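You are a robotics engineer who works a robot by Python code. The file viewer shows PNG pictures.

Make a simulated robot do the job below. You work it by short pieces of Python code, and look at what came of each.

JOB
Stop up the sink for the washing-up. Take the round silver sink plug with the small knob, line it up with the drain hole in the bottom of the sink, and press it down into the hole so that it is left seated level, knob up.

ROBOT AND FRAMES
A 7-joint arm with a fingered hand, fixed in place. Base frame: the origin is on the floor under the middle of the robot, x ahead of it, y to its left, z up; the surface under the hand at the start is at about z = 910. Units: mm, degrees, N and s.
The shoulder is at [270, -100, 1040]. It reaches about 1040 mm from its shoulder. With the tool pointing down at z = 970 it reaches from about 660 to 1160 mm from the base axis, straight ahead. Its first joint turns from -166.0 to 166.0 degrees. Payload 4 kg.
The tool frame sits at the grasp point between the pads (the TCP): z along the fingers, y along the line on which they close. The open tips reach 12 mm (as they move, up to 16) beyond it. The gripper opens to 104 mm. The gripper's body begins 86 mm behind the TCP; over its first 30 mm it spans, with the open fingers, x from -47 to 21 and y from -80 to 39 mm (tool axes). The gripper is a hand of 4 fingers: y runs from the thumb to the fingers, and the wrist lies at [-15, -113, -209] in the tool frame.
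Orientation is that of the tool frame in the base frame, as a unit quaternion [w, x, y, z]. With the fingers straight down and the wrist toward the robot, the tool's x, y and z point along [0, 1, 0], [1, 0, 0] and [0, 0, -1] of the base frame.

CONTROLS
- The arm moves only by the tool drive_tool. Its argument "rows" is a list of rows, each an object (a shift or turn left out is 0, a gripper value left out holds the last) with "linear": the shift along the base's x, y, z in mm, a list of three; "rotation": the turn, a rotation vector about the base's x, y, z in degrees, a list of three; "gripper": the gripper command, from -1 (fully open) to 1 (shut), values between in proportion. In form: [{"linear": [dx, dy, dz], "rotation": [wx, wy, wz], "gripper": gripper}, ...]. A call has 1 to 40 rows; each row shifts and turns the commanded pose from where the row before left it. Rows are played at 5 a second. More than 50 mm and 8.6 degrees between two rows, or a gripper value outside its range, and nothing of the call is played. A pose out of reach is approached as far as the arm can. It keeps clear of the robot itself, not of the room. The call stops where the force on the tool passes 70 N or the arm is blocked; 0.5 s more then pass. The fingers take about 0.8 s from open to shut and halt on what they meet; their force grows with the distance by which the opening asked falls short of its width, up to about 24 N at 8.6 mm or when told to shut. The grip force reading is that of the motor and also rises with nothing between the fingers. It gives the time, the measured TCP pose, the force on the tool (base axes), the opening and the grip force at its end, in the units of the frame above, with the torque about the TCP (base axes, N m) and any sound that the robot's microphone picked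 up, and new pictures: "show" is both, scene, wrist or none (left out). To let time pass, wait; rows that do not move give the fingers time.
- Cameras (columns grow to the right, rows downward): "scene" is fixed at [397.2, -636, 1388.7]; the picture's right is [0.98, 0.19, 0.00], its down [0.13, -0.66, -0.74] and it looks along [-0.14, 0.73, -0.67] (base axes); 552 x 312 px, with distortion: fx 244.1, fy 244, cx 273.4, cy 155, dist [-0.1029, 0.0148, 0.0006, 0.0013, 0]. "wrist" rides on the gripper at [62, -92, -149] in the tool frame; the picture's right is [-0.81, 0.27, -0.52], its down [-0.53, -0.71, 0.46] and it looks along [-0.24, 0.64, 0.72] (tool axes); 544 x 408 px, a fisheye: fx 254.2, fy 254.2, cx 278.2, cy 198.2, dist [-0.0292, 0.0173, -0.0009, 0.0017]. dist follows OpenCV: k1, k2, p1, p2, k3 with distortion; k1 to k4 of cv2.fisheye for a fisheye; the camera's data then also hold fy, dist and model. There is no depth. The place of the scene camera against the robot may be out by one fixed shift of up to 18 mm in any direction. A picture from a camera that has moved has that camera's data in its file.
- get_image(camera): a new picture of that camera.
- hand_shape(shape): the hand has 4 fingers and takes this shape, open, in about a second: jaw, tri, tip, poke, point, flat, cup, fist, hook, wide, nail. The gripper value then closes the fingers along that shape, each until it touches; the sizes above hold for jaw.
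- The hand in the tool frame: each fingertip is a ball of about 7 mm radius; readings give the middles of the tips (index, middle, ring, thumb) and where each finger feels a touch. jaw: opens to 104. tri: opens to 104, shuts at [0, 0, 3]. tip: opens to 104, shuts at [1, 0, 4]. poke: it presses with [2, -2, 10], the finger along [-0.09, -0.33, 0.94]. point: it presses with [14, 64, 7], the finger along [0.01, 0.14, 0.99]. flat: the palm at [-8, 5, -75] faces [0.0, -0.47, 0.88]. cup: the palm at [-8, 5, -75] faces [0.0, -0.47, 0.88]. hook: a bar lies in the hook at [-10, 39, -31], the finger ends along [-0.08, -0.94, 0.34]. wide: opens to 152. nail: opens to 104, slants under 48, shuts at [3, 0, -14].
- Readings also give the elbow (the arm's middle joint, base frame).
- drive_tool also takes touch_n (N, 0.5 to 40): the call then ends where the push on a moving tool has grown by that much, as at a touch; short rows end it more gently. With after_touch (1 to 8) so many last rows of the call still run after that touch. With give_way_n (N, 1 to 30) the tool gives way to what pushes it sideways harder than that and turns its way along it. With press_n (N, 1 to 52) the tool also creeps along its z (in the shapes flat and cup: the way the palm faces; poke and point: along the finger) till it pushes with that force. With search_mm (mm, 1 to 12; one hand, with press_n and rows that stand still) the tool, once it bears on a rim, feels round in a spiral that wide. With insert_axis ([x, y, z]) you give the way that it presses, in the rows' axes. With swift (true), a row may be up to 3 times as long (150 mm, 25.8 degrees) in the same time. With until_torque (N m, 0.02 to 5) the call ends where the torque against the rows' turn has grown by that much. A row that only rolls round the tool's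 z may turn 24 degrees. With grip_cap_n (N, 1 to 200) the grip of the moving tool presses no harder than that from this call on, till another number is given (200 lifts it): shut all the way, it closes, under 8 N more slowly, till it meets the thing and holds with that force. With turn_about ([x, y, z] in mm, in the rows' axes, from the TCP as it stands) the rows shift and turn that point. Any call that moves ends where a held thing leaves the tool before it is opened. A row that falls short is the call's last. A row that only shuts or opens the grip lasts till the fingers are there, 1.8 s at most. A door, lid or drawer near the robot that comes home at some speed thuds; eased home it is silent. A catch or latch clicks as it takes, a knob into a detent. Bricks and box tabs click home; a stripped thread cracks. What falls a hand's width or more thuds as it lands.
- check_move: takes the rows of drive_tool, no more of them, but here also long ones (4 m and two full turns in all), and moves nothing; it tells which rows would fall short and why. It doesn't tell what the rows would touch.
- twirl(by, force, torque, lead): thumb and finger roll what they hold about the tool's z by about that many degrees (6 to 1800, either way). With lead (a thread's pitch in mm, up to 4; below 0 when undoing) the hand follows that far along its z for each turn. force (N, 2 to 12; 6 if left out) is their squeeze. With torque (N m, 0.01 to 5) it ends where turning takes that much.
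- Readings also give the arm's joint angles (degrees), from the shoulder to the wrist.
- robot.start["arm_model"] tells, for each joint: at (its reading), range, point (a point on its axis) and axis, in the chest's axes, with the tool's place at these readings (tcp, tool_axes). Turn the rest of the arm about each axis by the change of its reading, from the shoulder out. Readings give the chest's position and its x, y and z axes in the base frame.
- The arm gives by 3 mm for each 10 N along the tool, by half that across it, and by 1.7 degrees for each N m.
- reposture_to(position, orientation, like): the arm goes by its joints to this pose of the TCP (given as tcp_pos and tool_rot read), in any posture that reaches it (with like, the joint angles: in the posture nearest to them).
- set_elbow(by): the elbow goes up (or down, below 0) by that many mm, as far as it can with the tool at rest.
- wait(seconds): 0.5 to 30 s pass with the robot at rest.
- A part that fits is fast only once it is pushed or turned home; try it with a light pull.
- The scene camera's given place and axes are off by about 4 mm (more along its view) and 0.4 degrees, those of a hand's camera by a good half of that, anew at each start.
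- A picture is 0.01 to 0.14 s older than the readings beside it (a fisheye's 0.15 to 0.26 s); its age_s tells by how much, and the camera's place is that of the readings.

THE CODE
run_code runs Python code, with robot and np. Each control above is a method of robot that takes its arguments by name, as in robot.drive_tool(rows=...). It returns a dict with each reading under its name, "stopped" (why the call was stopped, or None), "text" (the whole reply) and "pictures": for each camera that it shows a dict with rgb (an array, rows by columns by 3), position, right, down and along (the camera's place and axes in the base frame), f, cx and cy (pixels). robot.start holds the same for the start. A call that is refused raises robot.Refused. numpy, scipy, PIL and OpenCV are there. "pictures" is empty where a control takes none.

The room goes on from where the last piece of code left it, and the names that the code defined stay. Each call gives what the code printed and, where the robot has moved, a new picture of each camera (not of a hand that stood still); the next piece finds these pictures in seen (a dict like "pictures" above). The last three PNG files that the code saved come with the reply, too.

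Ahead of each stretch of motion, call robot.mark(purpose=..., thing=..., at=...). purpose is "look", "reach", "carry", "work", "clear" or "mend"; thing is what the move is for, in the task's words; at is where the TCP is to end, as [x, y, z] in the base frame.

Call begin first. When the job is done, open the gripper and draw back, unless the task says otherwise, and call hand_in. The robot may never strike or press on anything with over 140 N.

Request:
begin()

```text
The code runs in /workdir/runs/start0.
clock: 0.0
tcp_pos: [560.1, -176.2, 1184.8]
tool_rot: [-0.002, 0.707, 0.707, 0.0]
ft_force: [0.4, -0.1, 0.3]
torque: [0.02, -0.03, -0.02]
finger_gap: 103.5
grip_force: 0.1
shape: jaw
fingertips: [[6.9, 58.7, 2.8], [-11.3, 59.1, 3.4], [-27.3, 58.6, 0.6], [0.3, -59.0, 1.6]]
joint angles: [-0.1, -32.3, -14.9, 131.1, 1.6, 44.4, -15.9]
elbow: [75.3, -112.1, 1418.8]
chest position: [270.9, -1.3, 1038.5]
chest axes: [[1.0, -0.0002, -0.0012], [0.0002, 1.0, 0.0009], [0.0012, -0.0009, 1.0]]
at 0 s; pictures: scene, wrist
```

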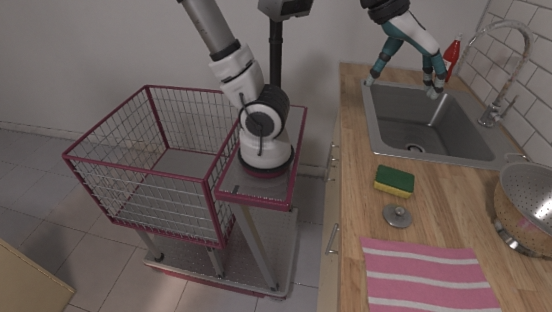

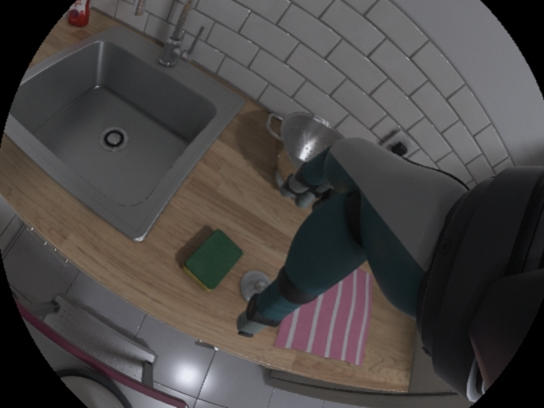

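```python
import cv2, numpy as np
from PIL import Image
print(robot.start.keys())
for k,v in robot.start.items():
    if k not in('pictures','text'): print(k,v)
for c,p in robot.start['pictures'].items():
    print(c,{k:(v if k!='rgb' else v.shape) for k,v in p.items()})
P0=robot.start['pictures']
def crop(p,x0,y0,x1,y1,s,name,gain=1.0):
    im=p['rgb'][y0:y1,x0:x1].astype(float)*gain
    im=cv2.resize(np.clip(im,0,255).astype(np.uint8),None,fx=s,fy=s,interpolation=cv2.INTER_CUBIC)
    Image.fromarray(im).save(name)
crop(P0['scene'],330,0,552,312,4,'a.png',1.3)
crop(P0['wrist'],0,0,544,408,2,'b.png',1.4)
```

```text
dict_keys(['stopped', 'text', 'clock', 'tcp_pos', 'tool_rot', 'ft_force', 'torque', 'finger_gap', 'grip_force', 'shape', 'fingertips', 'joint angles', 'elbow', 'chest position', 'chest axes', 'pictures', 'arm_model'])
stopped None
clock 0.0
tcp_pos [560.1, -176.2, 1184.8]
tool_rot [-0.002, 0.707, 0.707, 0.0]
ft_force [0.4, -0.1, 0.3]
torque [0.02, -0.03, -0.02]
finger_gap 103.5
grip_force 0.1
shape jaw
fingertips [[6.9, 58.7, 2.8], [-11.3, 59.1, 3.4], [-27.3, 58.6, 0.6], [0.3, -59.0, 1.6]]
joint angles [-0.1, -32.3, -14.9, 131.1, 1.6, 44.4, -15.9]
elbow [75.3, -112.1, 1418.8]
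chest position [270.9, -1.3, 1038.5]
chest axes [[1.0, -0.0002, -0.0012], [0.0002, 1.0, 0.0009], [0.0012, -0.0009, 1.0]]
arm_model {'at': [-0.11, -32.31, -14.85, 131.08, 1.61, 44.37, -15.86], 'range': [[-164.0, 164.0], [-84.0, 118.0], [-147.0, 147.0], [2.0, 147.0], [-164.0, 164.0], [-115.0, 115.0], [-172.0, 172.0]], 'point': [[-1.1, -99.2, -142.9], [-1.2, -99.0, 1.1], [-69.4, -99.0, 108.5], [-195.6, -109.3, 379.9], [-73.8, -139.0, 399.2], [173.6, -188.0, 357.1], [215.7, -188.1, 301.3]], 'axis': [[0.0012, -0.0009, -1.0], [-0.0019, 1.0, -0.0009], [-0.5355, -0.0002, 0.8445], [0.2146, 0.9671, 0.1364], [0.9676, -0.1915, -0.1647], [0.2183, 0.962, 0.1638], [0.6028, -0.0009, -0.7979]], 'slides': [False, False, False, False, False, False, False], 'tcp': [287.3, -173.2, 148.0], 'tool_axes': [[0.0002, 1.0, -0.001], [1.0, -0.0002, 0.0012], [0.0012, -0.001, -1.0]]}
scene {'position': array([ 397.2, -636. , 1388.7]), 'right': array([0.9816, 0.191 , 0.    ]), 'down': array([ 0.1276, -0.6554, -0.7445]), 'along': array([-0.1422,  0.7307, -0.6677]), 'f': 244.1, 'cx': 273.4, 'cy': 155.0, 'fy': 244.0, 'dist': array([-0.1029,  0.0148,  0.0006,  0.0013,  0.    ]), 'model': 'radial', 'age_s': 0.019, 'rgb': (312, 552, 3)}
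wrist {'position': array([ 467.5, -114.1, 1333.2]), 'right': array([ 0.2751, -0.811 ,  0.5163]), 'down': array([-0.7135, -0.5322, -0.4557]), 'along': array([ 0.6444, -0.2429, -0.7251]), 'f': 254.2, 'cx': 278.2, 'cy': 198.2, 'fy': 254.2, 'dist': array([-0.0292,  0.0173, -0.0009,  0.0017]), 'model': 'fisheye', 'age_s': 0.246, 'rgb': (408, 544, 3)}
at 0 s; pictures: a.png, b.png
```

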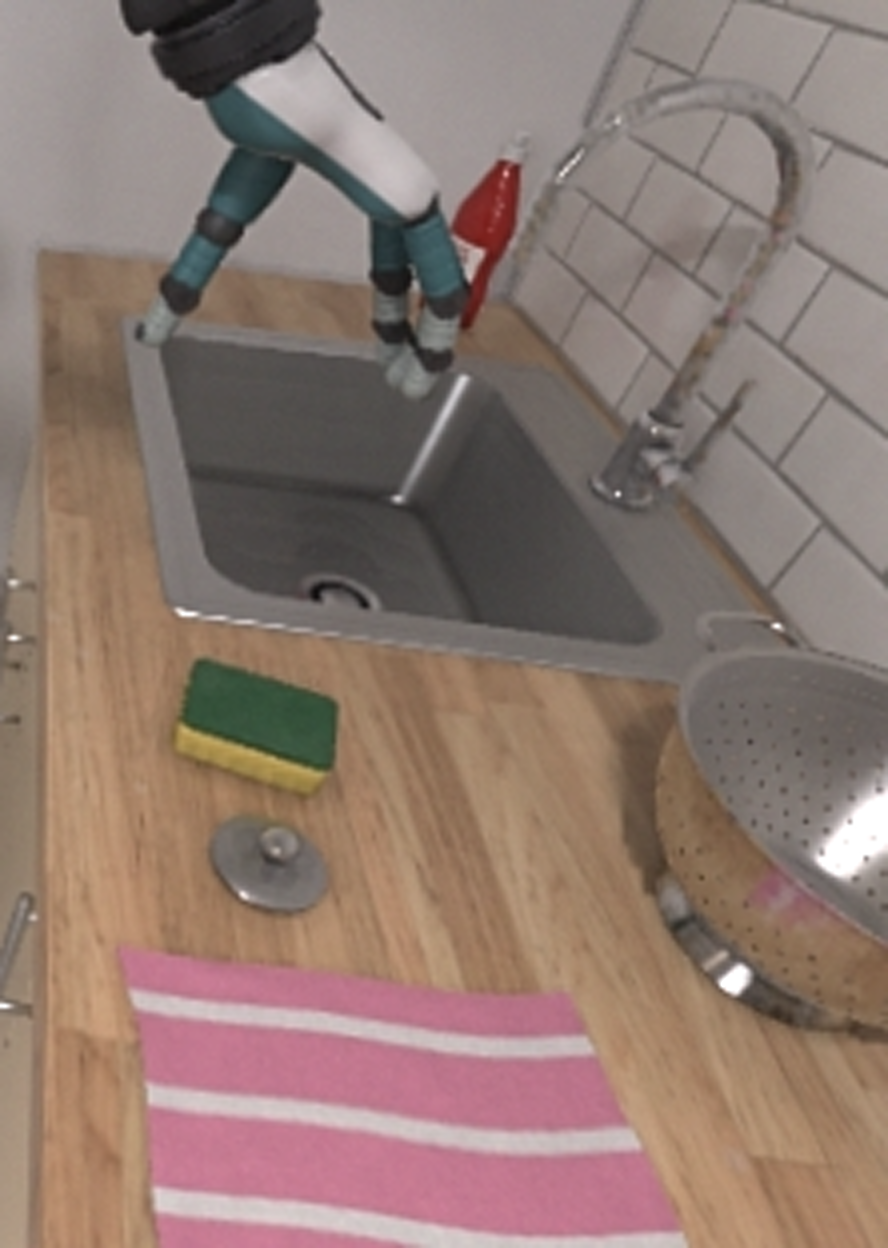

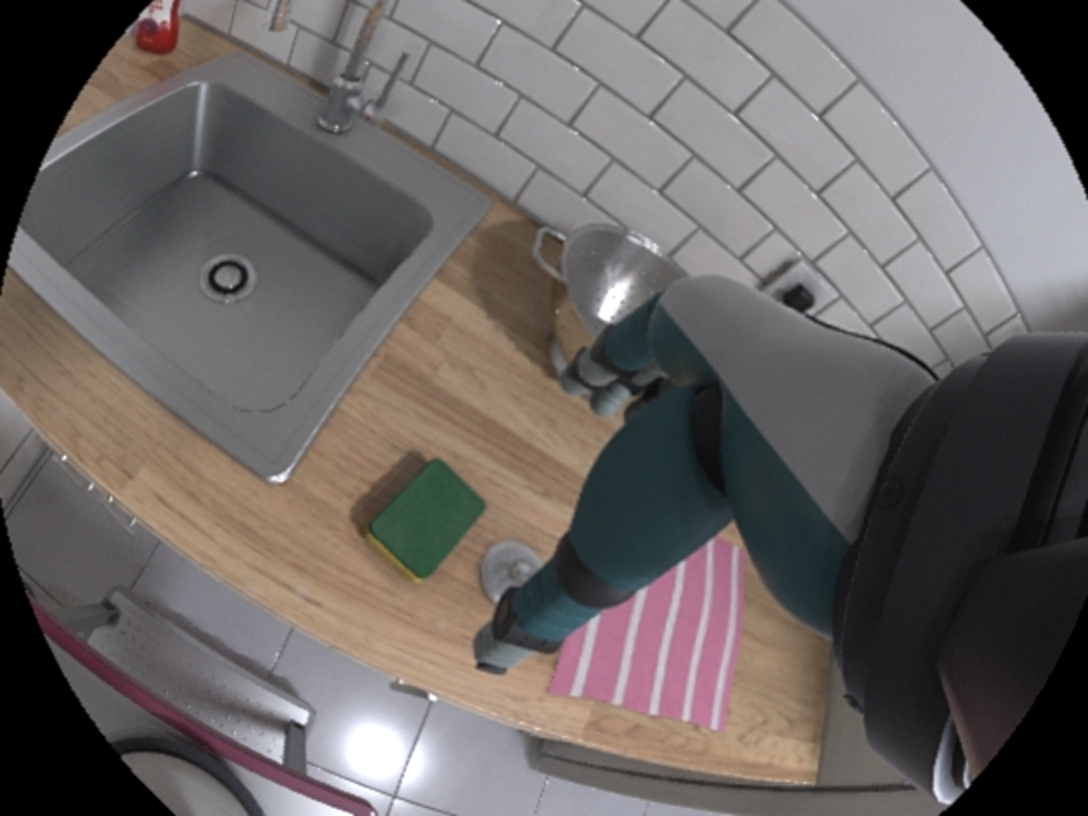

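```python
from scipy.spatial.transform import Rotation as Rot
def ray(p,u,v):
    K=np.array([[p['f'],0,p['cx']],[0,p['fy'],p['cy']],[0,0,1.]])
    pt=np.array([[[u,v]]],float)
    if p['model']=='fisheye':
        n=cv2.fisheye.undistortPoints(pt,K,np.array(p['dist'],float))[0,0]
    else:
        n=cv2.undistortPointsIter(pt,K,np.array(p['dist'],float),None,None,(3,100,1e-9))[0,0]
    d=n[0]*p['right']+n[1]*p['down']+p['along']
    return np.array(p['position']),d/np.linalg.norm(d)
def proj(p,X):
    X=np.atleast_2d(X)-p['position']
    c=np.stack([X@p['right'],X@p['down'],X@p['along']],1)
    K=np.array([[p['f'],0,p['cx']],[0,p['fy'],p['cy']],[0,0,1.]])
    if p['model']=='fisheye':
        r=np.hypot(c[:,0],c[:,1]); th=np.arctan2(r,c[:,2]); k=p['dist']
        td=th*(1+k[0]*th**2+k[1]*th**4+k[2]*th**6+k[3]*th**8)
        return np.stack([p['f']*td*c[:,0]/r+p['cx'],p['fy']*td*c[:,1]/r+p['cy']],1)
    return cv2.projectPoints(c,np.zeros(3),np.zeros(3),K,np.array(p['dist'],float))[0][:,0]
def onz(p,u,v,z):
    o,d=ray(p,u,v); return o+d*(z-o[2])/d[2]
def tri(rs):
    A=np.zeros((3,3));b=np.zeros(3)
    for o,d in rs:
        M=np.eye(3)-np.outer(d,d);A+=M;b+=M@o
    X=np.linalg.solve(A,b)
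    return X,[float(np.linalg.norm(np.cross(X-o,d))) for o,d in rs]
def grid(p,x0,y0,x1,y1,s,name,gain=1.0,step=5,pts=None):
    im=p['rgb'][y0:y1,x0:x1].astype(float)*gain
    im=cv2.resize(np.clip(im,0,255).astype(np.uint8),None,fx=s,fy=s,interpolation=cv2.INTER_CUBIC)
    im=np.ascontiguousarray(im)
    for x in range(x0,x1):
        if x%step==0:
            X=int((x-x0+.5)*s); cv2.line(im,(X,0),(X,10),(255,255,0),1)
            if x%(2*step)==0: cv2.putText(im,str(x),(X-12,22),0,0.4,(255,255,0),1)
    for y in range(y0,y1):
        if y%step==0:
            Y=int((y-y0+.5)*s); cv2.line(im,(0,Y),(10,Y),(255,255,0),1)
            if y%(2*step)==0: cv2.putText(im,str(y),(12,Y+4),0,0.4,(255,255,0),1)
    if pts is not None:
        for q in pts: cv2.circle(im,(int((q[0]-x0+.5)*s),int((q[1]-y0+.5)*s)),1,(255,0,0),-1)
    Image.fromarray(im).save(name)
S=P0['scene'];W=P0['wrist']
grid(S,370,160,430,235,12,'a.png',1.3)
grid(W,225,255,285,315,14,'b.png',1.4)
grid(W,85,110,145,170,14,'c.png',1.5)
```

```text
at 0 s; pictures: a.png, b.png, c.png
```

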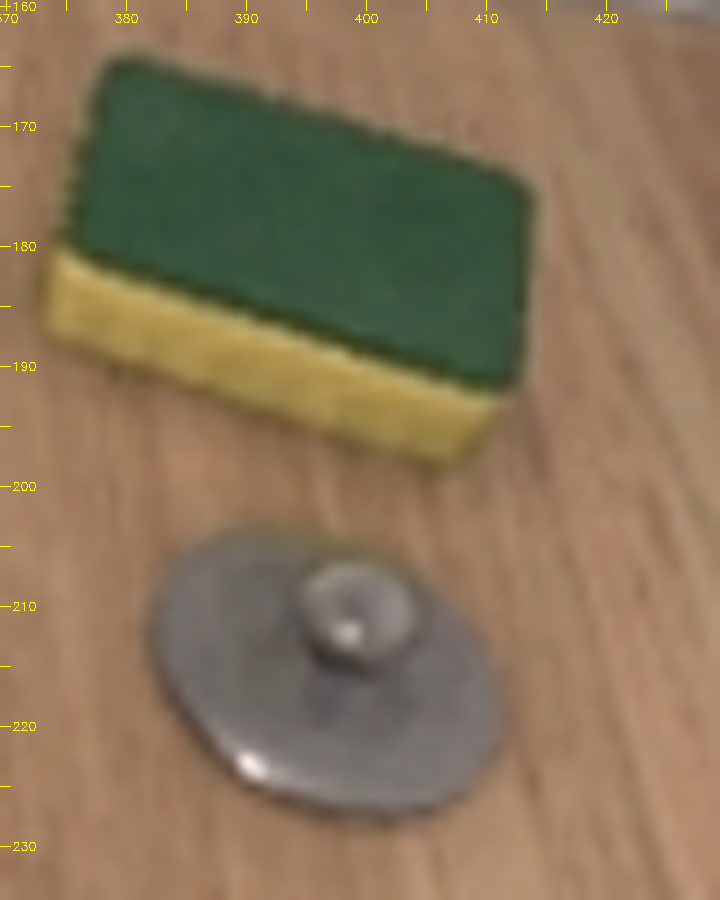

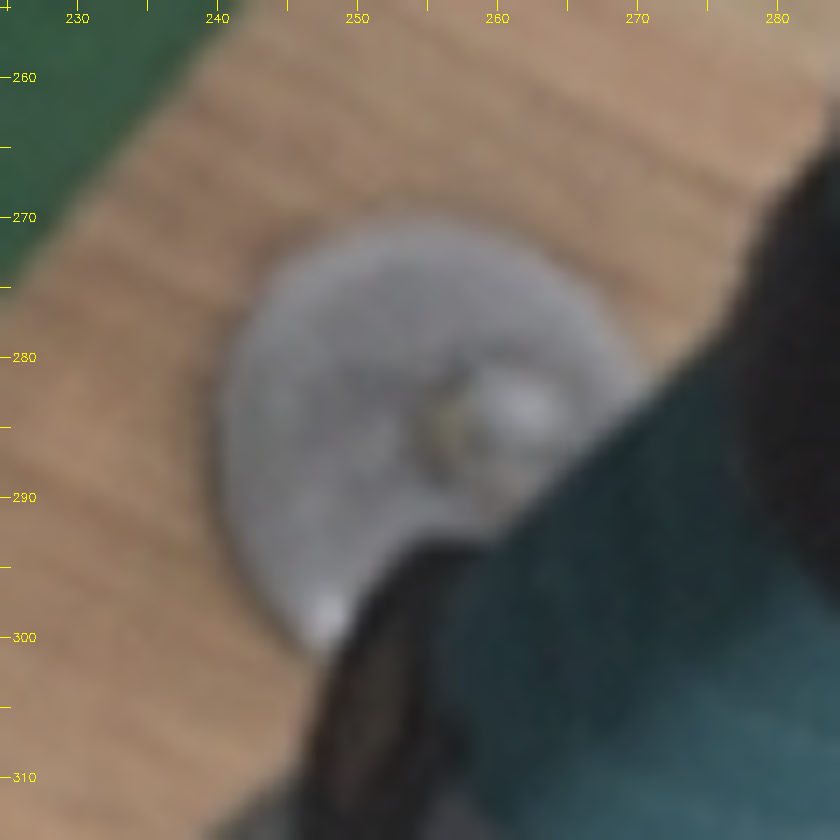

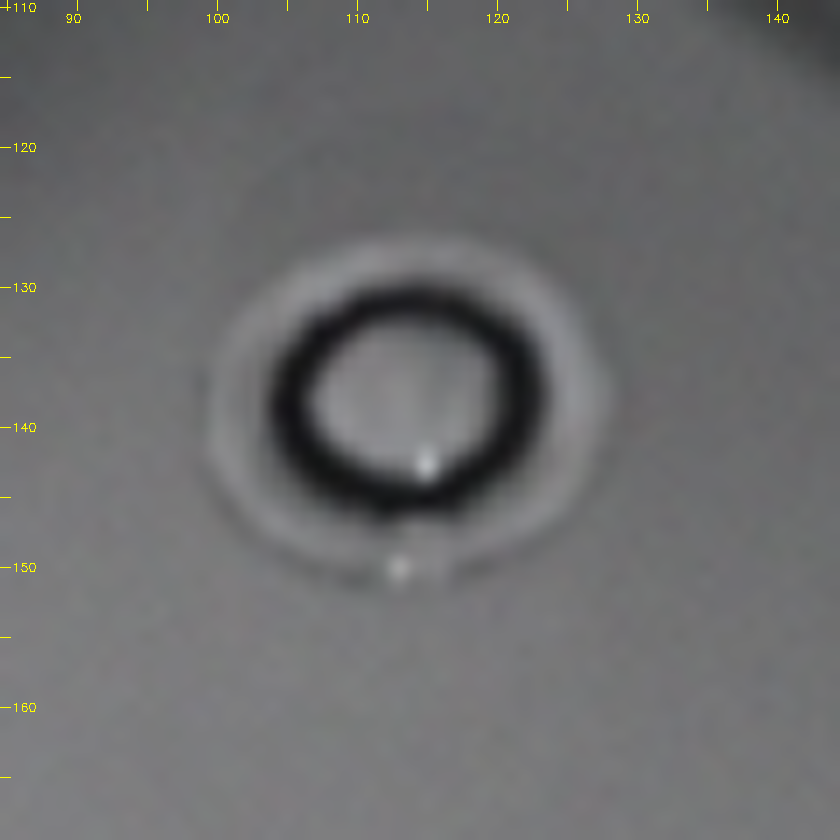

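```python
np.set_printoptions(precision=1,suppress=True)
print('knob',tri([ray(S,399.3,210.3),ray(W,261.5,285.5)]))
print('disc',tri([ray(S,396.7,215.3),ray(W,256,287)]))
print('drain',tri([ray(S,330+339/4-.5,597/4-.5),ray(W,113.5,138.3)]))
print('sink corner',tri([ray(S,330+175/4-.5,612/4-.5),ray(W,277/2-.5,482/2-.5)]))
print('towel corner',tri([ray(S,330+120/4-.5,947/4-.5),ray(W,551/2-.5,692/2-.5)]))
print('faucet base',tri([ray(S,330+622/4-.5,490/4-.5),ray(W,335/2-.5,122/2-.5)]))
print('spout',tri([ray(S,330+520/4-.5,262/4-.5),ray(W,279/2-.5,28/2-.5)]))
print('handle tip',tri([ray(S,330+750/4-.5,382/4-.5),ray(W,406/2-.5,53/2-.5)]))
print('sponge',tri([ray(S,379,164),ray(W,372/2-.5,525/2-.5)]),tri([ray(S,414,175),ray(W,437/2-.5,459/2-.5)]),tri([ray(S,412,192),ray(W,486/2-.5,505/2-.5)]),tri([ray(S,375,180),ray(W,420/2-.5,579/2-.5)]))
for z in (910,920):
    print([onz(S,*q,z) for q in [(382,212),(411.5,219),(391,203.3),(401,228)]])
    print([onz(W,*q,z) for q in [(240,287),(255,270.3),(247,301),(270,281)]])
for n,q in dict(c1=(277,482),c2=(490,200),c3=(240,53),i1=(265,412),i2=(432,215),i3=(203,83),i4=(40,170),i5=(22,230)).items():
    print(n,onz(W,q[0]/2-.5,q[1]/2-.5,912))
ft=np.array(robot.start['fingertips']);R0=Rot.from_quat(np.roll(robot.start['tool_rot'],-1)).as_matrix()
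FT=ft@R0.T+robot.start['tcp_pos']
print(proj(S,FT),proj(W,FT))
grid(S,350,40,470,170,8,'a.png',1.3,pts=proj(S,FT))
grid(W,220,160,360,360,5,'b.png',1.5,pts=proj(W,FT))
```

```text
knob (array([ 619.7, -273.8,  941. ]), [4.058869631191484, 4.058869631191691])
disc (array([ 620.6, -273.1,  920.5]), [3.6998628884853666, 3.6998628884854203])
drain (array([823.7, 195.8, 764.8]), [2.4311690655230884, 2.431169065523169])
sink corner (array([587.9, -53.5, 918.7]), [2.2457321638189005, 2.245732163818674])
towel corner (array([ 530.4, -344.6,  923.1]), [4.014987557613635, 4.014987557613763])
faucet base (array([1029.8,  199.9,  926.1]), [0.8260120609827791, 0.826012060982604])
spout (array([ 838.8,  189.1, 1124.2]), [1.909899245059728, 1.9098992450599241])
handle tip (array([1027.9,  136.1, 1072.8]), [1.1621101617903962, 1.1621101617903027])
sponge (array([ 587.3, -138.4,  951.8]), [4.550738479769005, 4.550738479769178]) (array([ 671.8, -161.2,  949.8]), [2.0097060055402483, 2.009706005540226]) (array([ 657.4, -217.5,  946.5]), [3.504584714828011, 3.5045847148278275]) (array([ 571.5, -192. ,  944.1]), [2.9535135343513237, 2.9535135343513])
[array([ 587.2, -262. ,  910. ]), array([ 655.5, -270.7,  910. ]), array([ 613. , -231.5,  910. ]), array([ 625.8, -299.9,  910. ])]
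[array([ 614. , -248.9,  910. ]), array([ 658.4, -264.5,  910. ]), array([ 595.6, -270.8,  910. ]), array([ 653.1, -301. ,  910. ])]
[array([ 583.3, -269.8,  920. ]), array([ 650.1, -278.4,  920. ]), array([ 608.5, -240. ,  920. ]), array([ 621.1, -306.9,  920. ])]
[array([ 610.6, -245.7,  920. ]), array([ 653.9, -260.9,  920. ]), array([ 592.5, -267.1,  920. ]), array([ 648.7, -296.6,  920. ])]
c1 [592.2 -52.7 912. ]
c2 [1089.9  -50.6  912. ]
c3 [1089.5  465.4  912. ]
i1 [639.7  -8.3 912. ]
i2 [987.1  -5.4 912. ]
i3 [975.2 427.  912. ]
i4 [696.  437.3 912. ]
i5 [625.9 364.5 912. ]
[[432.4  91.1]
 [435.4  95.9]
 [438.4  98.7]
 [372.   84.8]] [[287.7 187.1]
 [303.7 198.3]
 [319.2 206.7]
 [249.6 321.1]]
at 0 s; pictures: a.png, b.png
```

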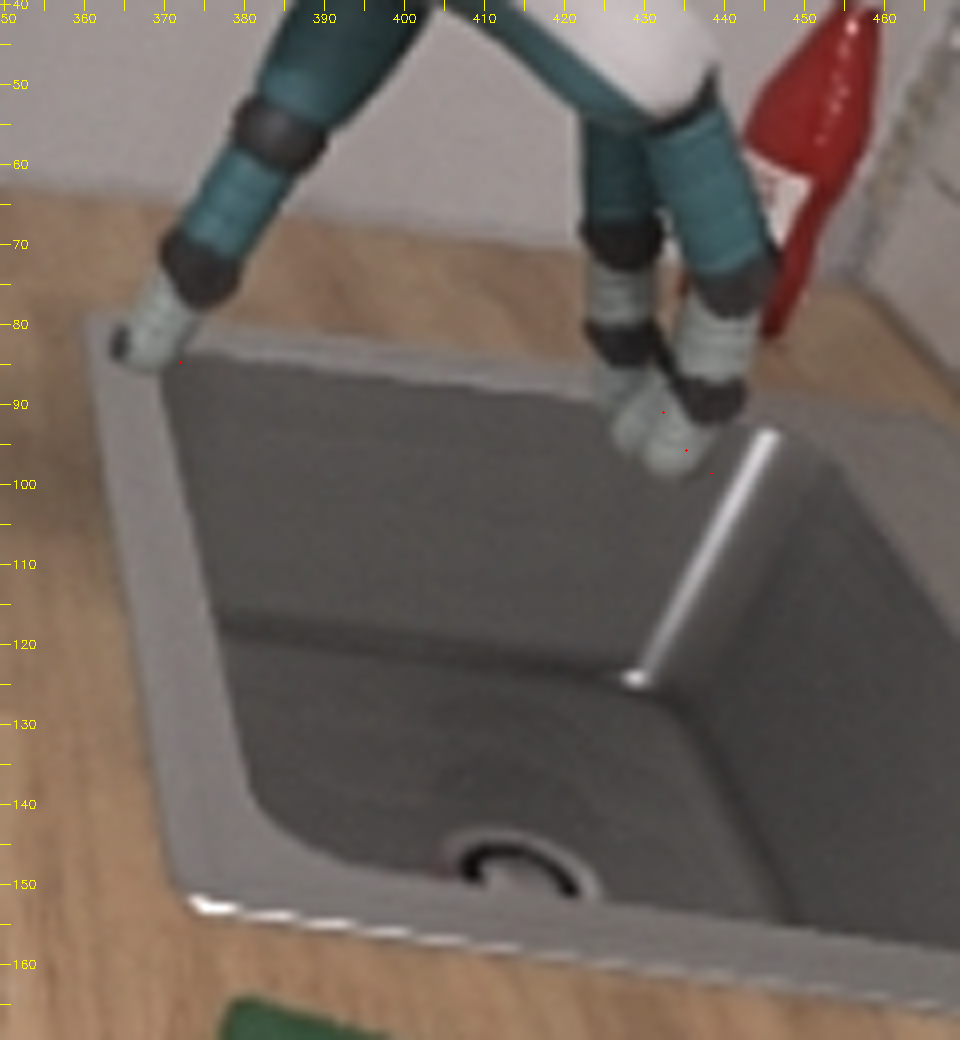

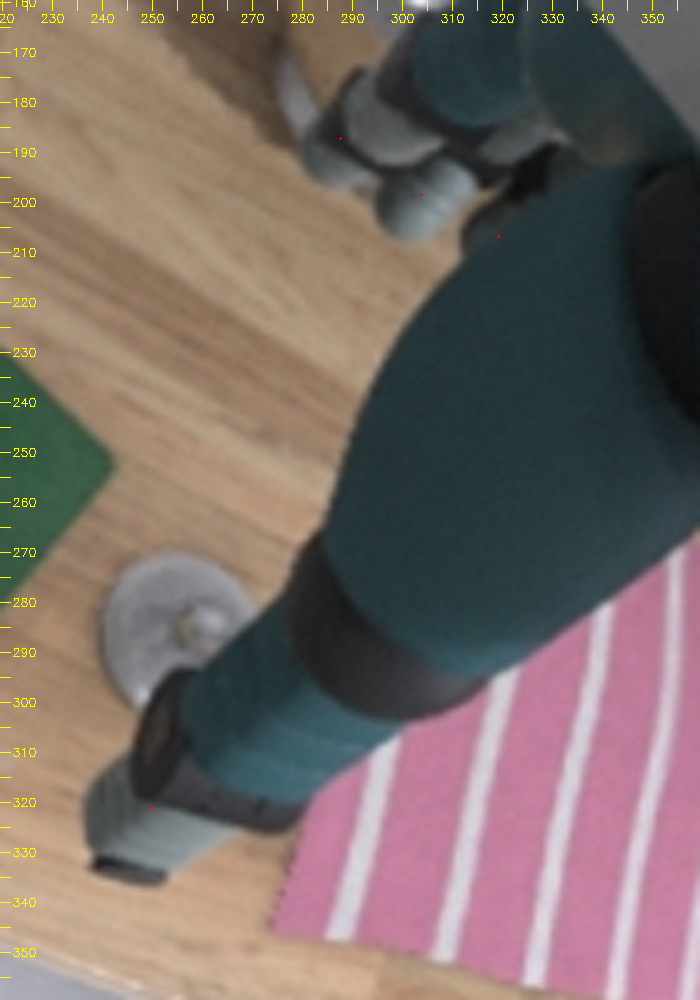

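```python
from scipy.optimize import least_squares
corr=[((399.3,210.3),(261.5,285.5)),((330+175/4-.5,612/4-.5),(277/2-.5,482/2-.5)),((330+120/4-.5,947/4-.5),(551/2-.5,692/2-.5)),
((330+622/4-.5,490/4-.5),(335/2-.5,122/2-.5)),((330+750/4-.5,382/4-.5),(406/2-.5,53/2-.5)),((414,175),(437/2-.5,459/2-.5)),((412,192),(486/2-.5,505/2-.5))]
def shifted(p,d):
    q=dict(p);q['position']=np.array(p['position'])+d;return q
def res(d):
    s=shifted(S,d);r=[]
    r+=list((proj(s,FT[[3,2,0]])-np.array([[367.3,82.3],[433,95.3],[427,88]])).ravel()*np.array([2,2,2,2,.5,.5]))
    for a,b in corr: r.append(tri([ray(s,*a),ray(W,*b)])[1][0]*.5)
    r.append((tri([ray(s,*corr[2][0]),ray(W,*corr[2][1])])[0][2]-912)/3)
    r.append((tri([ray(s,*corr[1][0]),ray(W,*corr[1][1])])[0][2]-912)/3)
    return np.r_[r,d/10]
f=least_squares(res,np.zeros(3));print(f.x,f.fun)
dS=f.x;S2=shifted(S,dS)
print('knob',tri([ray(S2,399.3,210.3),ray(W,261.5,285.5)]))
print('disc',tri([ray(S2,396.7,215.3),ray(W,256,287)]))
print('drain',tri([ray(S2,414.3,150),ray(W,113.5,138.3)]))
print('spout',tri([ray(S2,330+520/4-.5,262/4-.5),ray(W,279/2-.5,28/2-.5)]))
for a,b in corr: print(tri([ray(S2,*a),ray(W,*b)]))
for z in (740,750,760): print(onz(W,113.5,138.3,z), np.linalg.norm(onz(W,99,139,z)-onz(W,128,138,z)),np.linalg.norm(onz(W,104,139,z)-onz(W,123.5,138,z)))
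t=np.array(robot.start['tcp_pos'])
wps=[[630,-275,1010],[630,-275,930],[630,-275,980],[720,100,980],[760,200,880],[830,205,820],[830,205,770]]
rows=[];c=t
for w in wps: rows.append(dict(linear=list(np.array(w)-c)));c=np.array(w)
print(robot.check_move(rows=rows)['text'])
```

```text
[ 7.7 -8.9 -0.6] [ 0.7 -0.5 -0.2  0.4  0.1  0.1  0.2  0.9  0.   0.5  0.1  0.7  0.   1.3
 -1.   0.8 -0.9 -0.1]
knob (array([ 626.8, -277.8,  933.2]), [0.3847224736857248, 0.38472247368575185])
disc (array([ 627.7, -277. ,  912.4]), [0.01844036416088046, 0.018440364161207153])
drain (array([843.7, 210.9, 738.3]), [0.36337335978630114, 0.3633733597862933])
spout (array([ 859.3,  205.4, 1114.3]), [0.6061743118010839, 0.6061743118009958])
(array([ 626.8, -277.8,  933.2]), [0.3847224736857248, 0.38472247368575185])
(array([594.9, -52.3, 909.1]), [1.7393874757806371, 1.739387475780511])
(array([ 535.7, -349.5,  915.9]), [0.05161564757654494, 0.05161564757677384])
(array([1052. ,  211.7,  912.4]), [1.0832763199358615, 1.0832763199356472])
(array([1050.5,  146.1, 1063.5]), [0.13311478219094855, 0.13311478219090395])
(array([ 680.5, -162.7,  940.9]), [1.4480538007447237, 1.4480538007451553])
(array([ 665.5, -220.4,  938.2]), [0.010086815084817879, 0.010086815084667735])
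[842.3 209.9 740. ] 89.16562858140576 59.91484487122053
[835.9 204.5 750. ] 87.66249930660118 58.90481714244071
[829.6 199.  760. ] 86.15937003179661 57.89478941366089
every row is in reach
fingertips at the last pose, as now bent (base frame): [[887.0, 213.0, 769.0], [888.0, 196.0, 768.0], [888.0, 179.0, 772.0], [770.0, 207.0, 770.0]]
at 0 s; pictures: scene, wrist
```

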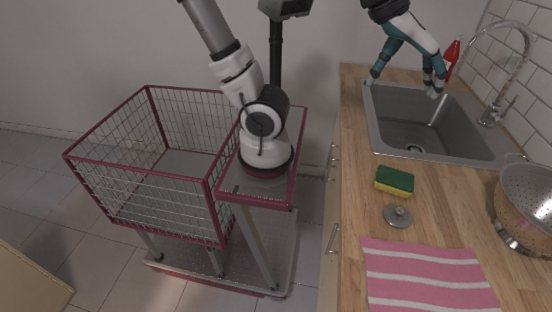

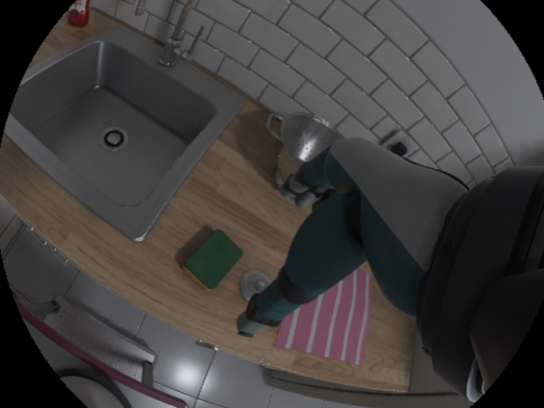

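```python
log=[]
def Rof(r): return Rot.from_quat(np.roll(r['tool_rot'],-1))
def path(pts,start,step=40,g0=None,g1=None,rot=None,ease=True):
    # smooth polyline through pts, resampled to rows
    P=np.array([start]+list(pts),float)
    if len(P)>2:
        Q=P
        for _ in range(3):
            N=[Q[0]]
            for i in range(len(Q)-1):
                if i>0:N.append(.75*Q[i]+.25*Q[i+1])
                if i<len(Q)-2:N.append(.25*Q[i]+.75*Q[i+1])
            N.append(Q[-1]);Q=np.array(N)
        P=Q
    s=np.r_[0,np.cumsum(np.linalg.norm(np.diff(P,axis=0),axis=1))]
    n=max(1,int(np.ceil(s[-1]/step*(1.3 if ease else 1))))
    if rot is not None: n=max(n,int(np.ceil(np.linalg.norm(rot)/6)))
    u=np.linspace(0,1,n+1)
    if ease: u=0.5*u+0.5*(0.5-0.5*np.cos(np.pi*u))
    X=np.stack([np.interp(u*s[-1],s,P[:,k]) for k in range(3)],1)
    rows=[]
    for i in range(n):
        r=dict(linear=[float(v) for v in X[i+1]-X[i]])
        if rot is not None: r['rotation']=[float(v) for v in np.array(rot)*(u[i+1]-u[i])]
        if g1 is not None: r['gripper']=float(g0+(g1-g0)*u[i+1])
        rows.append(r)
    return rows
robot.mark(purpose='reach',thing='sink plug',at=[627,-277,985])
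r=robot.hand_shape(shape='tri');print(r['text'])
r=robot.drive_tool(rows=path([[620,-270,1060],[627,-277,985]],r['tcp_pos'],g0=-1,g1=-0.15),show='both');print(r['text'])
log.append(r)
```

```text
clock: 0.9
tcp_pos: [560.4, -175.7, 1184.7]
tool_rot: [-0.002, 0.707, 0.707, 0.0]
ft_force: [0.0, -0.2, -0.2]
torque: [-0.01, -0.01, -0.02]
finger_gap: 101.9
grip_force: 0.0
shape: tri
fingertips: [[8.3, 58.1, 3.9], [-8.3, 58.9, 3.6], [-25.2, -6.8, -50.1], [0.3, -59.0, 1.6]]
joint angles: [-0.1, -32.2, -14.8, 131.0, 1.6, 44.4, -15.8]
elbow: [75.1, -109.3, 1418.0]
chest position: [270.9, -1.3, 1038.5]
chest axes: [[1.0, 0.0, -0.0012], [0.0, 1.0, 0.0009], [0.0012, -0.0009, 1.0]]
clock: 3.7
tcp_pos: [624.8, -276.5, 986.0]
tool_rot: [-0.002, 0.707, 0.707, 0.0]
ft_force: [-0.4, -1.1, 0.0]
torque: [-0.02, -0.02, 0.0]
finger_gap: 58.6
grip_force: 0.1
shape: tri
fingertips: [[8.7, 36.5, 4.1], [-9.4, 36.5, 4.5], [-24.8, -6.9, -55.4], [0.2, -39.0, 3.2]]
joint angles: [-55.0, -15.8, -85.3, 141.2, 26.1, 9.7, -59.1]
elbow: [237.6, -215.1, 1448.7]
joints allow a turn about the tool's z of: [20.0, -220.0]
chest position: [271.1, -1.6, 1038.4]
chest axes: [[1.0, 0.0, -0.0014], [0.0, 1.0, 0.0013], [0.0014, -0.0013, 1.0]]
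at 4 s; pictures: scene, wrist
```

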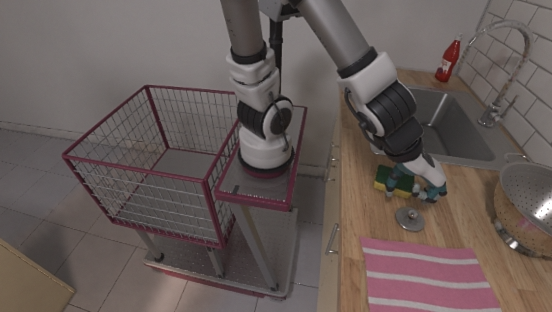

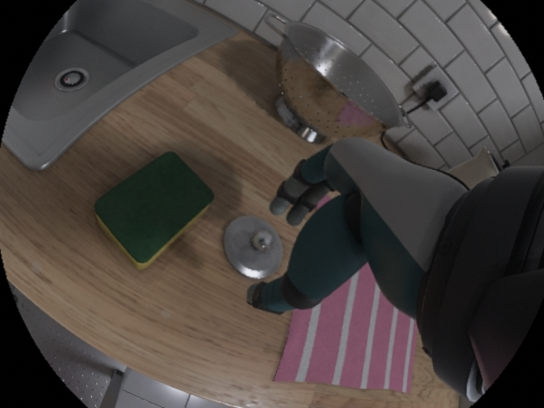

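```python
S1=shifted(r['pictures']['scene'],dS);W1=r['pictures']['wrist']
Sn=robot.get_image(camera='scene');Wn=robot.get_image(camera='wrist')
print(Sn.keys())
Sn=shifted(Sn['pictures']['scene'],dS);Wn=Wn['pictures']['wrist']
print(W1['position'],Wn['position'])
grid(Sn,370,160,450,240,11,'a.png',1.3)
grid(Wn,215,180,315,320,7,'b.png',1.6)
grid(Wn,40,55,105,105,14,'c.png',1.6)
print(np.abs(Sn['rgb'][200:235,385:430].astype(float)-S1['rgb'][200:235,385:430]).mean())
```

```text
dict_keys(['stopped', 'text', 'taken', 'pictures'])
[ 532.1 -213.9 1135. ] [ 532.1 -213.9 1135. ]
0.8253968253968254
at 4 s; pictures: a.png, b.png, c.png
```

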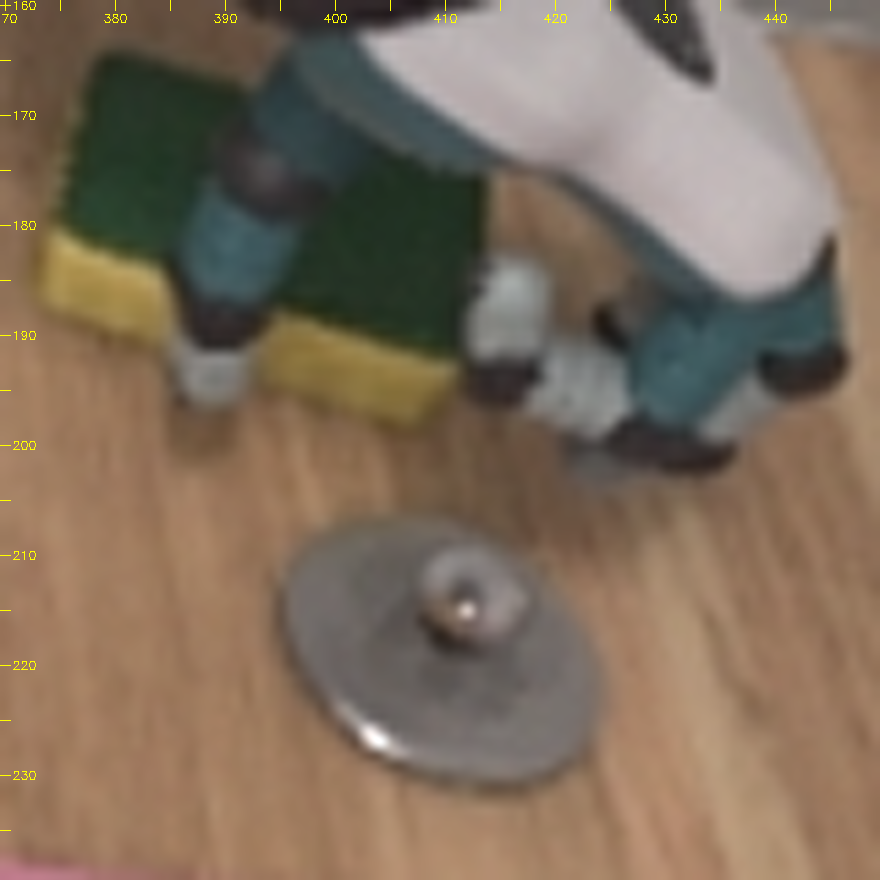

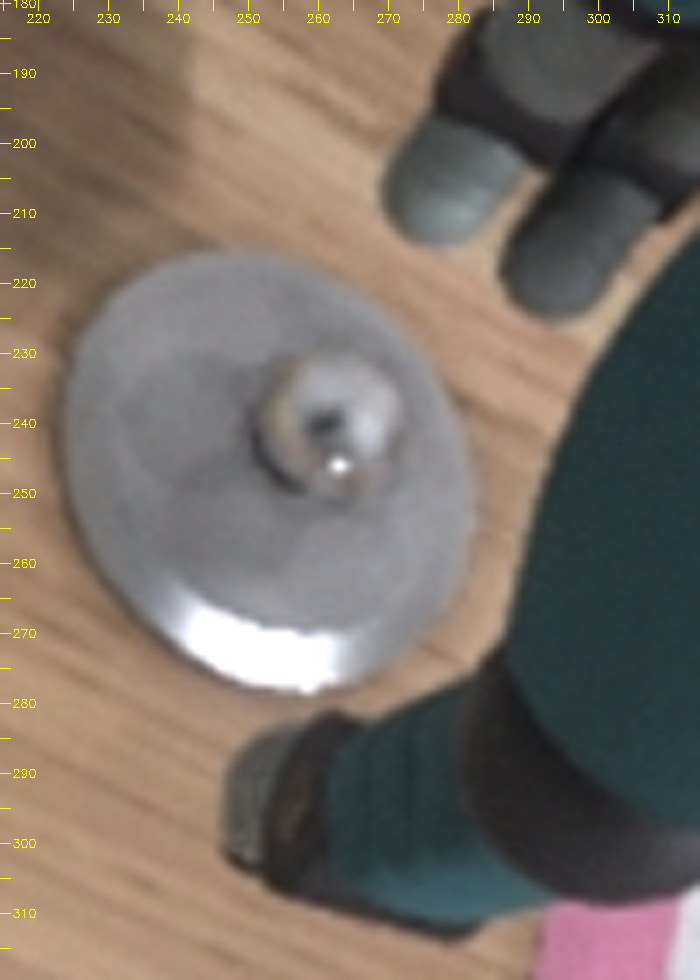

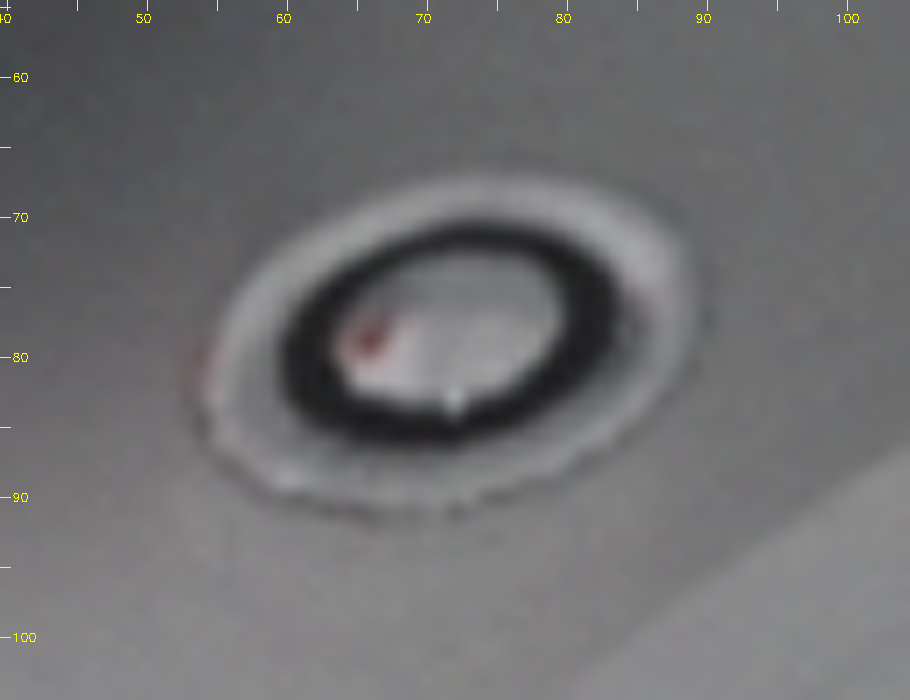

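```python
k,e=tri([ray(Sn,412.6,213.5),ray(Wn,262,240.2)]);print('knob',k,e)
print('knob dia',21/254*np.linalg.norm(k-Wn['position']))
wp=[(x/7+215-.5,y/7+180-.5) for x,y in [(62,425),(100,310),(170,263),(245,249),(340,277),(420,360),(462,435),(476,520),(450,605),(380,670),(305,692),(200,665),(110,575),(72,500)]]
sp=[(x/11+370-.5,y/11+160-.5) for x,y in [(281,605),(310,545),(395,515),(565,605),(604,690),(575,755),(490,787),(400,763),(325,700)]]
def fitc(obs,x0):
    def f(x):
        rr=[]
        for p,pts in obs:
            for q in pts:
                X=onz(p,*q,x[2]);rr.append(np.hypot(*(X[:2]-x[:2]))-x[3])
        return rr
    s=least_squares(f,x0);return s.x,np.std(s.fun)
print(fitc([(Wn,wp),(Sn,sp)],[650,-280,915,33]))
print('drain',tri([ray(Wn,71.7,78.7),ray(W,113.5,138.3)]),tri([ray(Wn,71.7,78.7),ray(W,113.5,138.3),ray(S2,414.3,150)]))
FT=np.array(r['fingertips'])@Rof(r).as_matrix().T+r['tcp_pos']
print(FT,proj(Wn,FT),proj(Sn,FT))
```

```text
knob [ 655.5 -281.7  932.4] [0.8057064003535508, 0.8057064003535945]
knob dia 20.394650758163483
(array([ 655.6, -281.9,  914.4,   33.7]), np.float64(0.7052178695620601))
drain (array([840.1, 208.5, 742.6]), [0.4359978388499344, 0.4359978388498785]) (array([843., 211., 739.]), [1.3264327069201285, 0.46938506343322445, 0.9948735766651866])
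[[ 661.3 -267.8  981.8]
 [ 661.3 -285.9  981.4]
 [ 618.1 -301.5 1041.3]
 [ 585.8 -276.3  982.9]] [[278.8 205.4]
 [296.  217. ]
 [356.2 244.6]
 [258.8 294.1]] [[422.2 195.5]
 [424.1 202.2]
 [416.6 186.4]
 [388.4 193.5]]
at 4 s; pictures: none, as the robot has not moved
```

```python
robot.mark(purpose='reach',thing='sink plug',at=[655.5,-281.7,935])
r=robot.drive_tool(rows=path([[655.5,-281.7,972],[655.5,-281.7,935]],r['tcp_pos'],step=16,g0=-0.15,g1=0.1)+[dict(linear=[0,0,0])],show='both');print(r['text'])
Sn=shifted(robot.get_image(camera='scene')['pictures']['scene'],dS);Wn=robot.get_image(camera='wrist')['pictures']['wrist']
FT=np.array(r['fingertips'])@Rof(r).as_matrix().T+r['tcp_pos'];print(FT)
grid(Sn,375,175,455,245,11,'a.png',1.3,pts=proj(Sn,np.vstack([FT,k])))
grid(Wn,215,180,325,310,7,'b.png',1.6,pts=proj(Wn,np.vstack([FT,k])))
```

```text
clock: 5.3
tcp_pos: [654.8, -281.3, 935.2]
tool_rot: [-0.002, 0.707, 0.707, 0.0]
ft_force: [0.1, 0.3, 0.3]
torque: [-0.01, -0.02, -0.01]
finger_gap: 46.7
grip_force: 0.0
shape: tri
fingertips: [[9.7, 30.6, 4.4], [-8.7, 30.1, 4.7], [-25.0, -6.9, -55.5], [-0.2, -30.8, 2.9]]
joint angles: [-83.8, -21.8, -111.4, 140.3, 23.2, -0.4, -58.0]
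elbow: [288.5, -272.8, 1430.5]
joints allow a turn about the tool's z of: [360.0, -220.0]
chest position: [270.7, -1.5, 1038.3]
chest axes: [[1.0, 0.0001, -0.0015], [-0.0001, 1.0, 0.0015], [0.0015, -0.0015, 1.0]]
[[ 685.4 -271.6  930.7]
 [ 684.9 -290.   930.4]
 [ 648.1 -306.5  990.6]
 [ 624.  -281.5  932.4]]
at 5 s; pictures: scene, wrist, a.png, b.png
```

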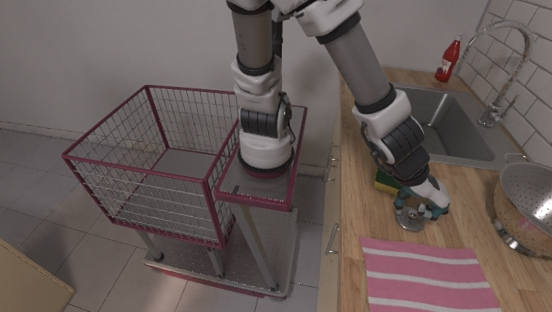

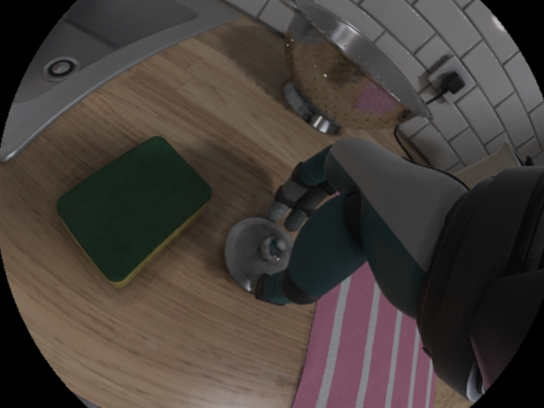

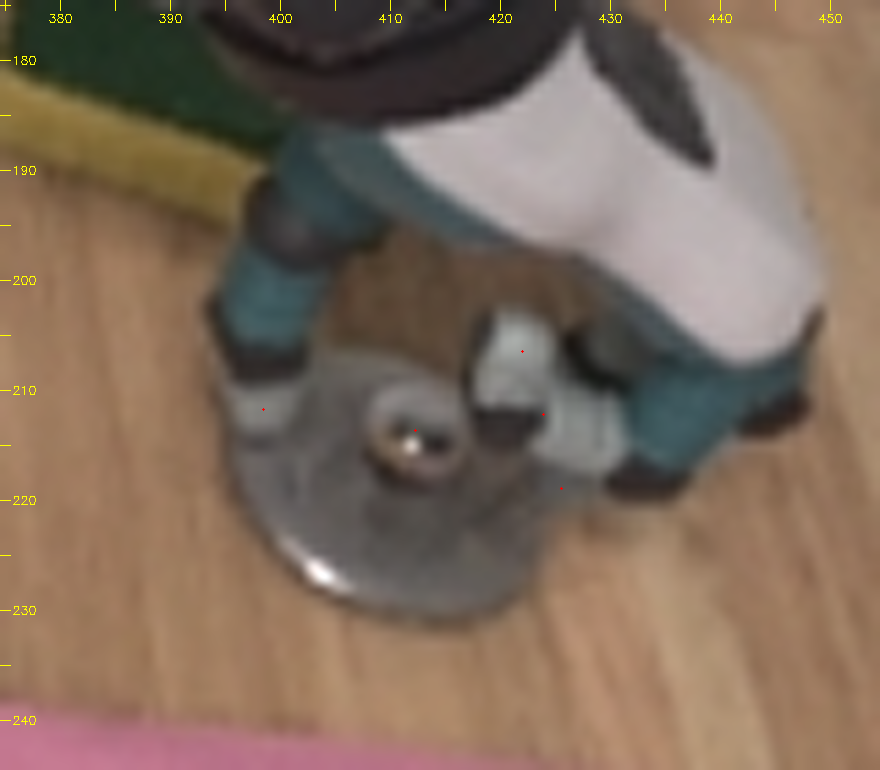

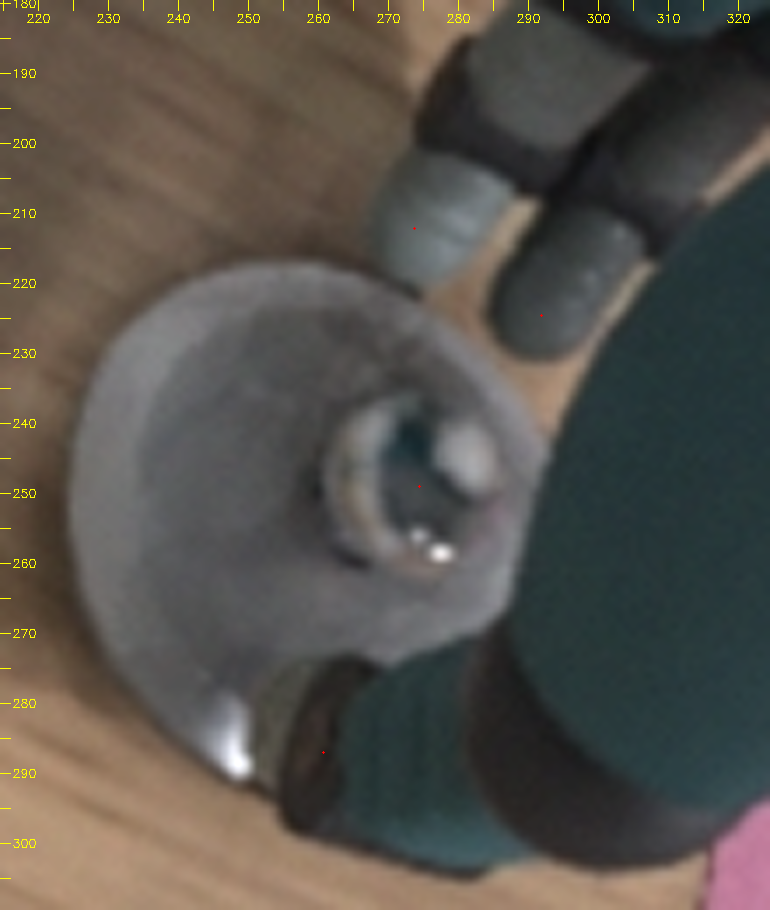

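```python
robot.mark(purpose='reach',thing='sink plug',at=[655,-281.5,935])
r=robot.drive_tool(rows=[dict(gripper=1)],grip_cap_n=14,show='both');print(r['text'])
Sn=shifted(robot.get_image(camera='scene')['pictures']['scene'],dS);Wn=robot.get_image(camera='wrist')['pictures']['wrist']
FT=np.array(r['fingertips'])@Rof(r).as_matrix().T+r['tcp_pos'];print(FT)
grid(Sn,375,175,455,245,11,'a.png',1.3,pts=proj(Sn,np.vstack([FT,k])))
grid(Wn,215,180,325,310,7,'b.png',1.6,pts=proj(Wn,np.vstack([FT,k])))
Wg=Wn;rg=r
```

```text
clock: 7.2
tcp_pos: [654.7, -281.3, 935.4]
tool_rot: [-0.002, 0.707, 0.707, 0.0]
ft_force: [0.5, 0.6, 0.2]
mean force: [0.15, 0.24, 0.14]
torque: [-0.03, 0.02, 0.01]
finger_gap: 12.4
grip_force: 10.0
shape: tri
fingertips: [[8.1, 10.3, 5.0], [-7.7, 13.2, 3.0], [-24.7, -7.0, -56.8], [0.9, -16.9, 2.9]]
touch: [[4.9, 6.8, 4.3], [-6.1, 9.6, 4.1], -, [-0.4, -11.3, 3.5]]
joint angles: [-83.8, -21.7, -111.3, 140.3, 23.2, -0.3, -58.0]
elbow: [288.5, -272.8, 1430.5]
joints allow a turn about the tool's z of: [360.0, -220.0]
chest position: [270.7, -1.4, 1038.3]
chest axes: [[1.0, 0.0, -0.0015], [0.0, 1.0, 0.0015], [0.0015, -0.0015, 1.0]]
[[ 665.  -273.2  930.4]
 [ 667.9 -289.   932.3]
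 [ 647.9 -306.2  992.1]
 [ 637.8 -280.4  932.6]]
at 7 s; pictures: scene, wrist, a.png, b.png
```

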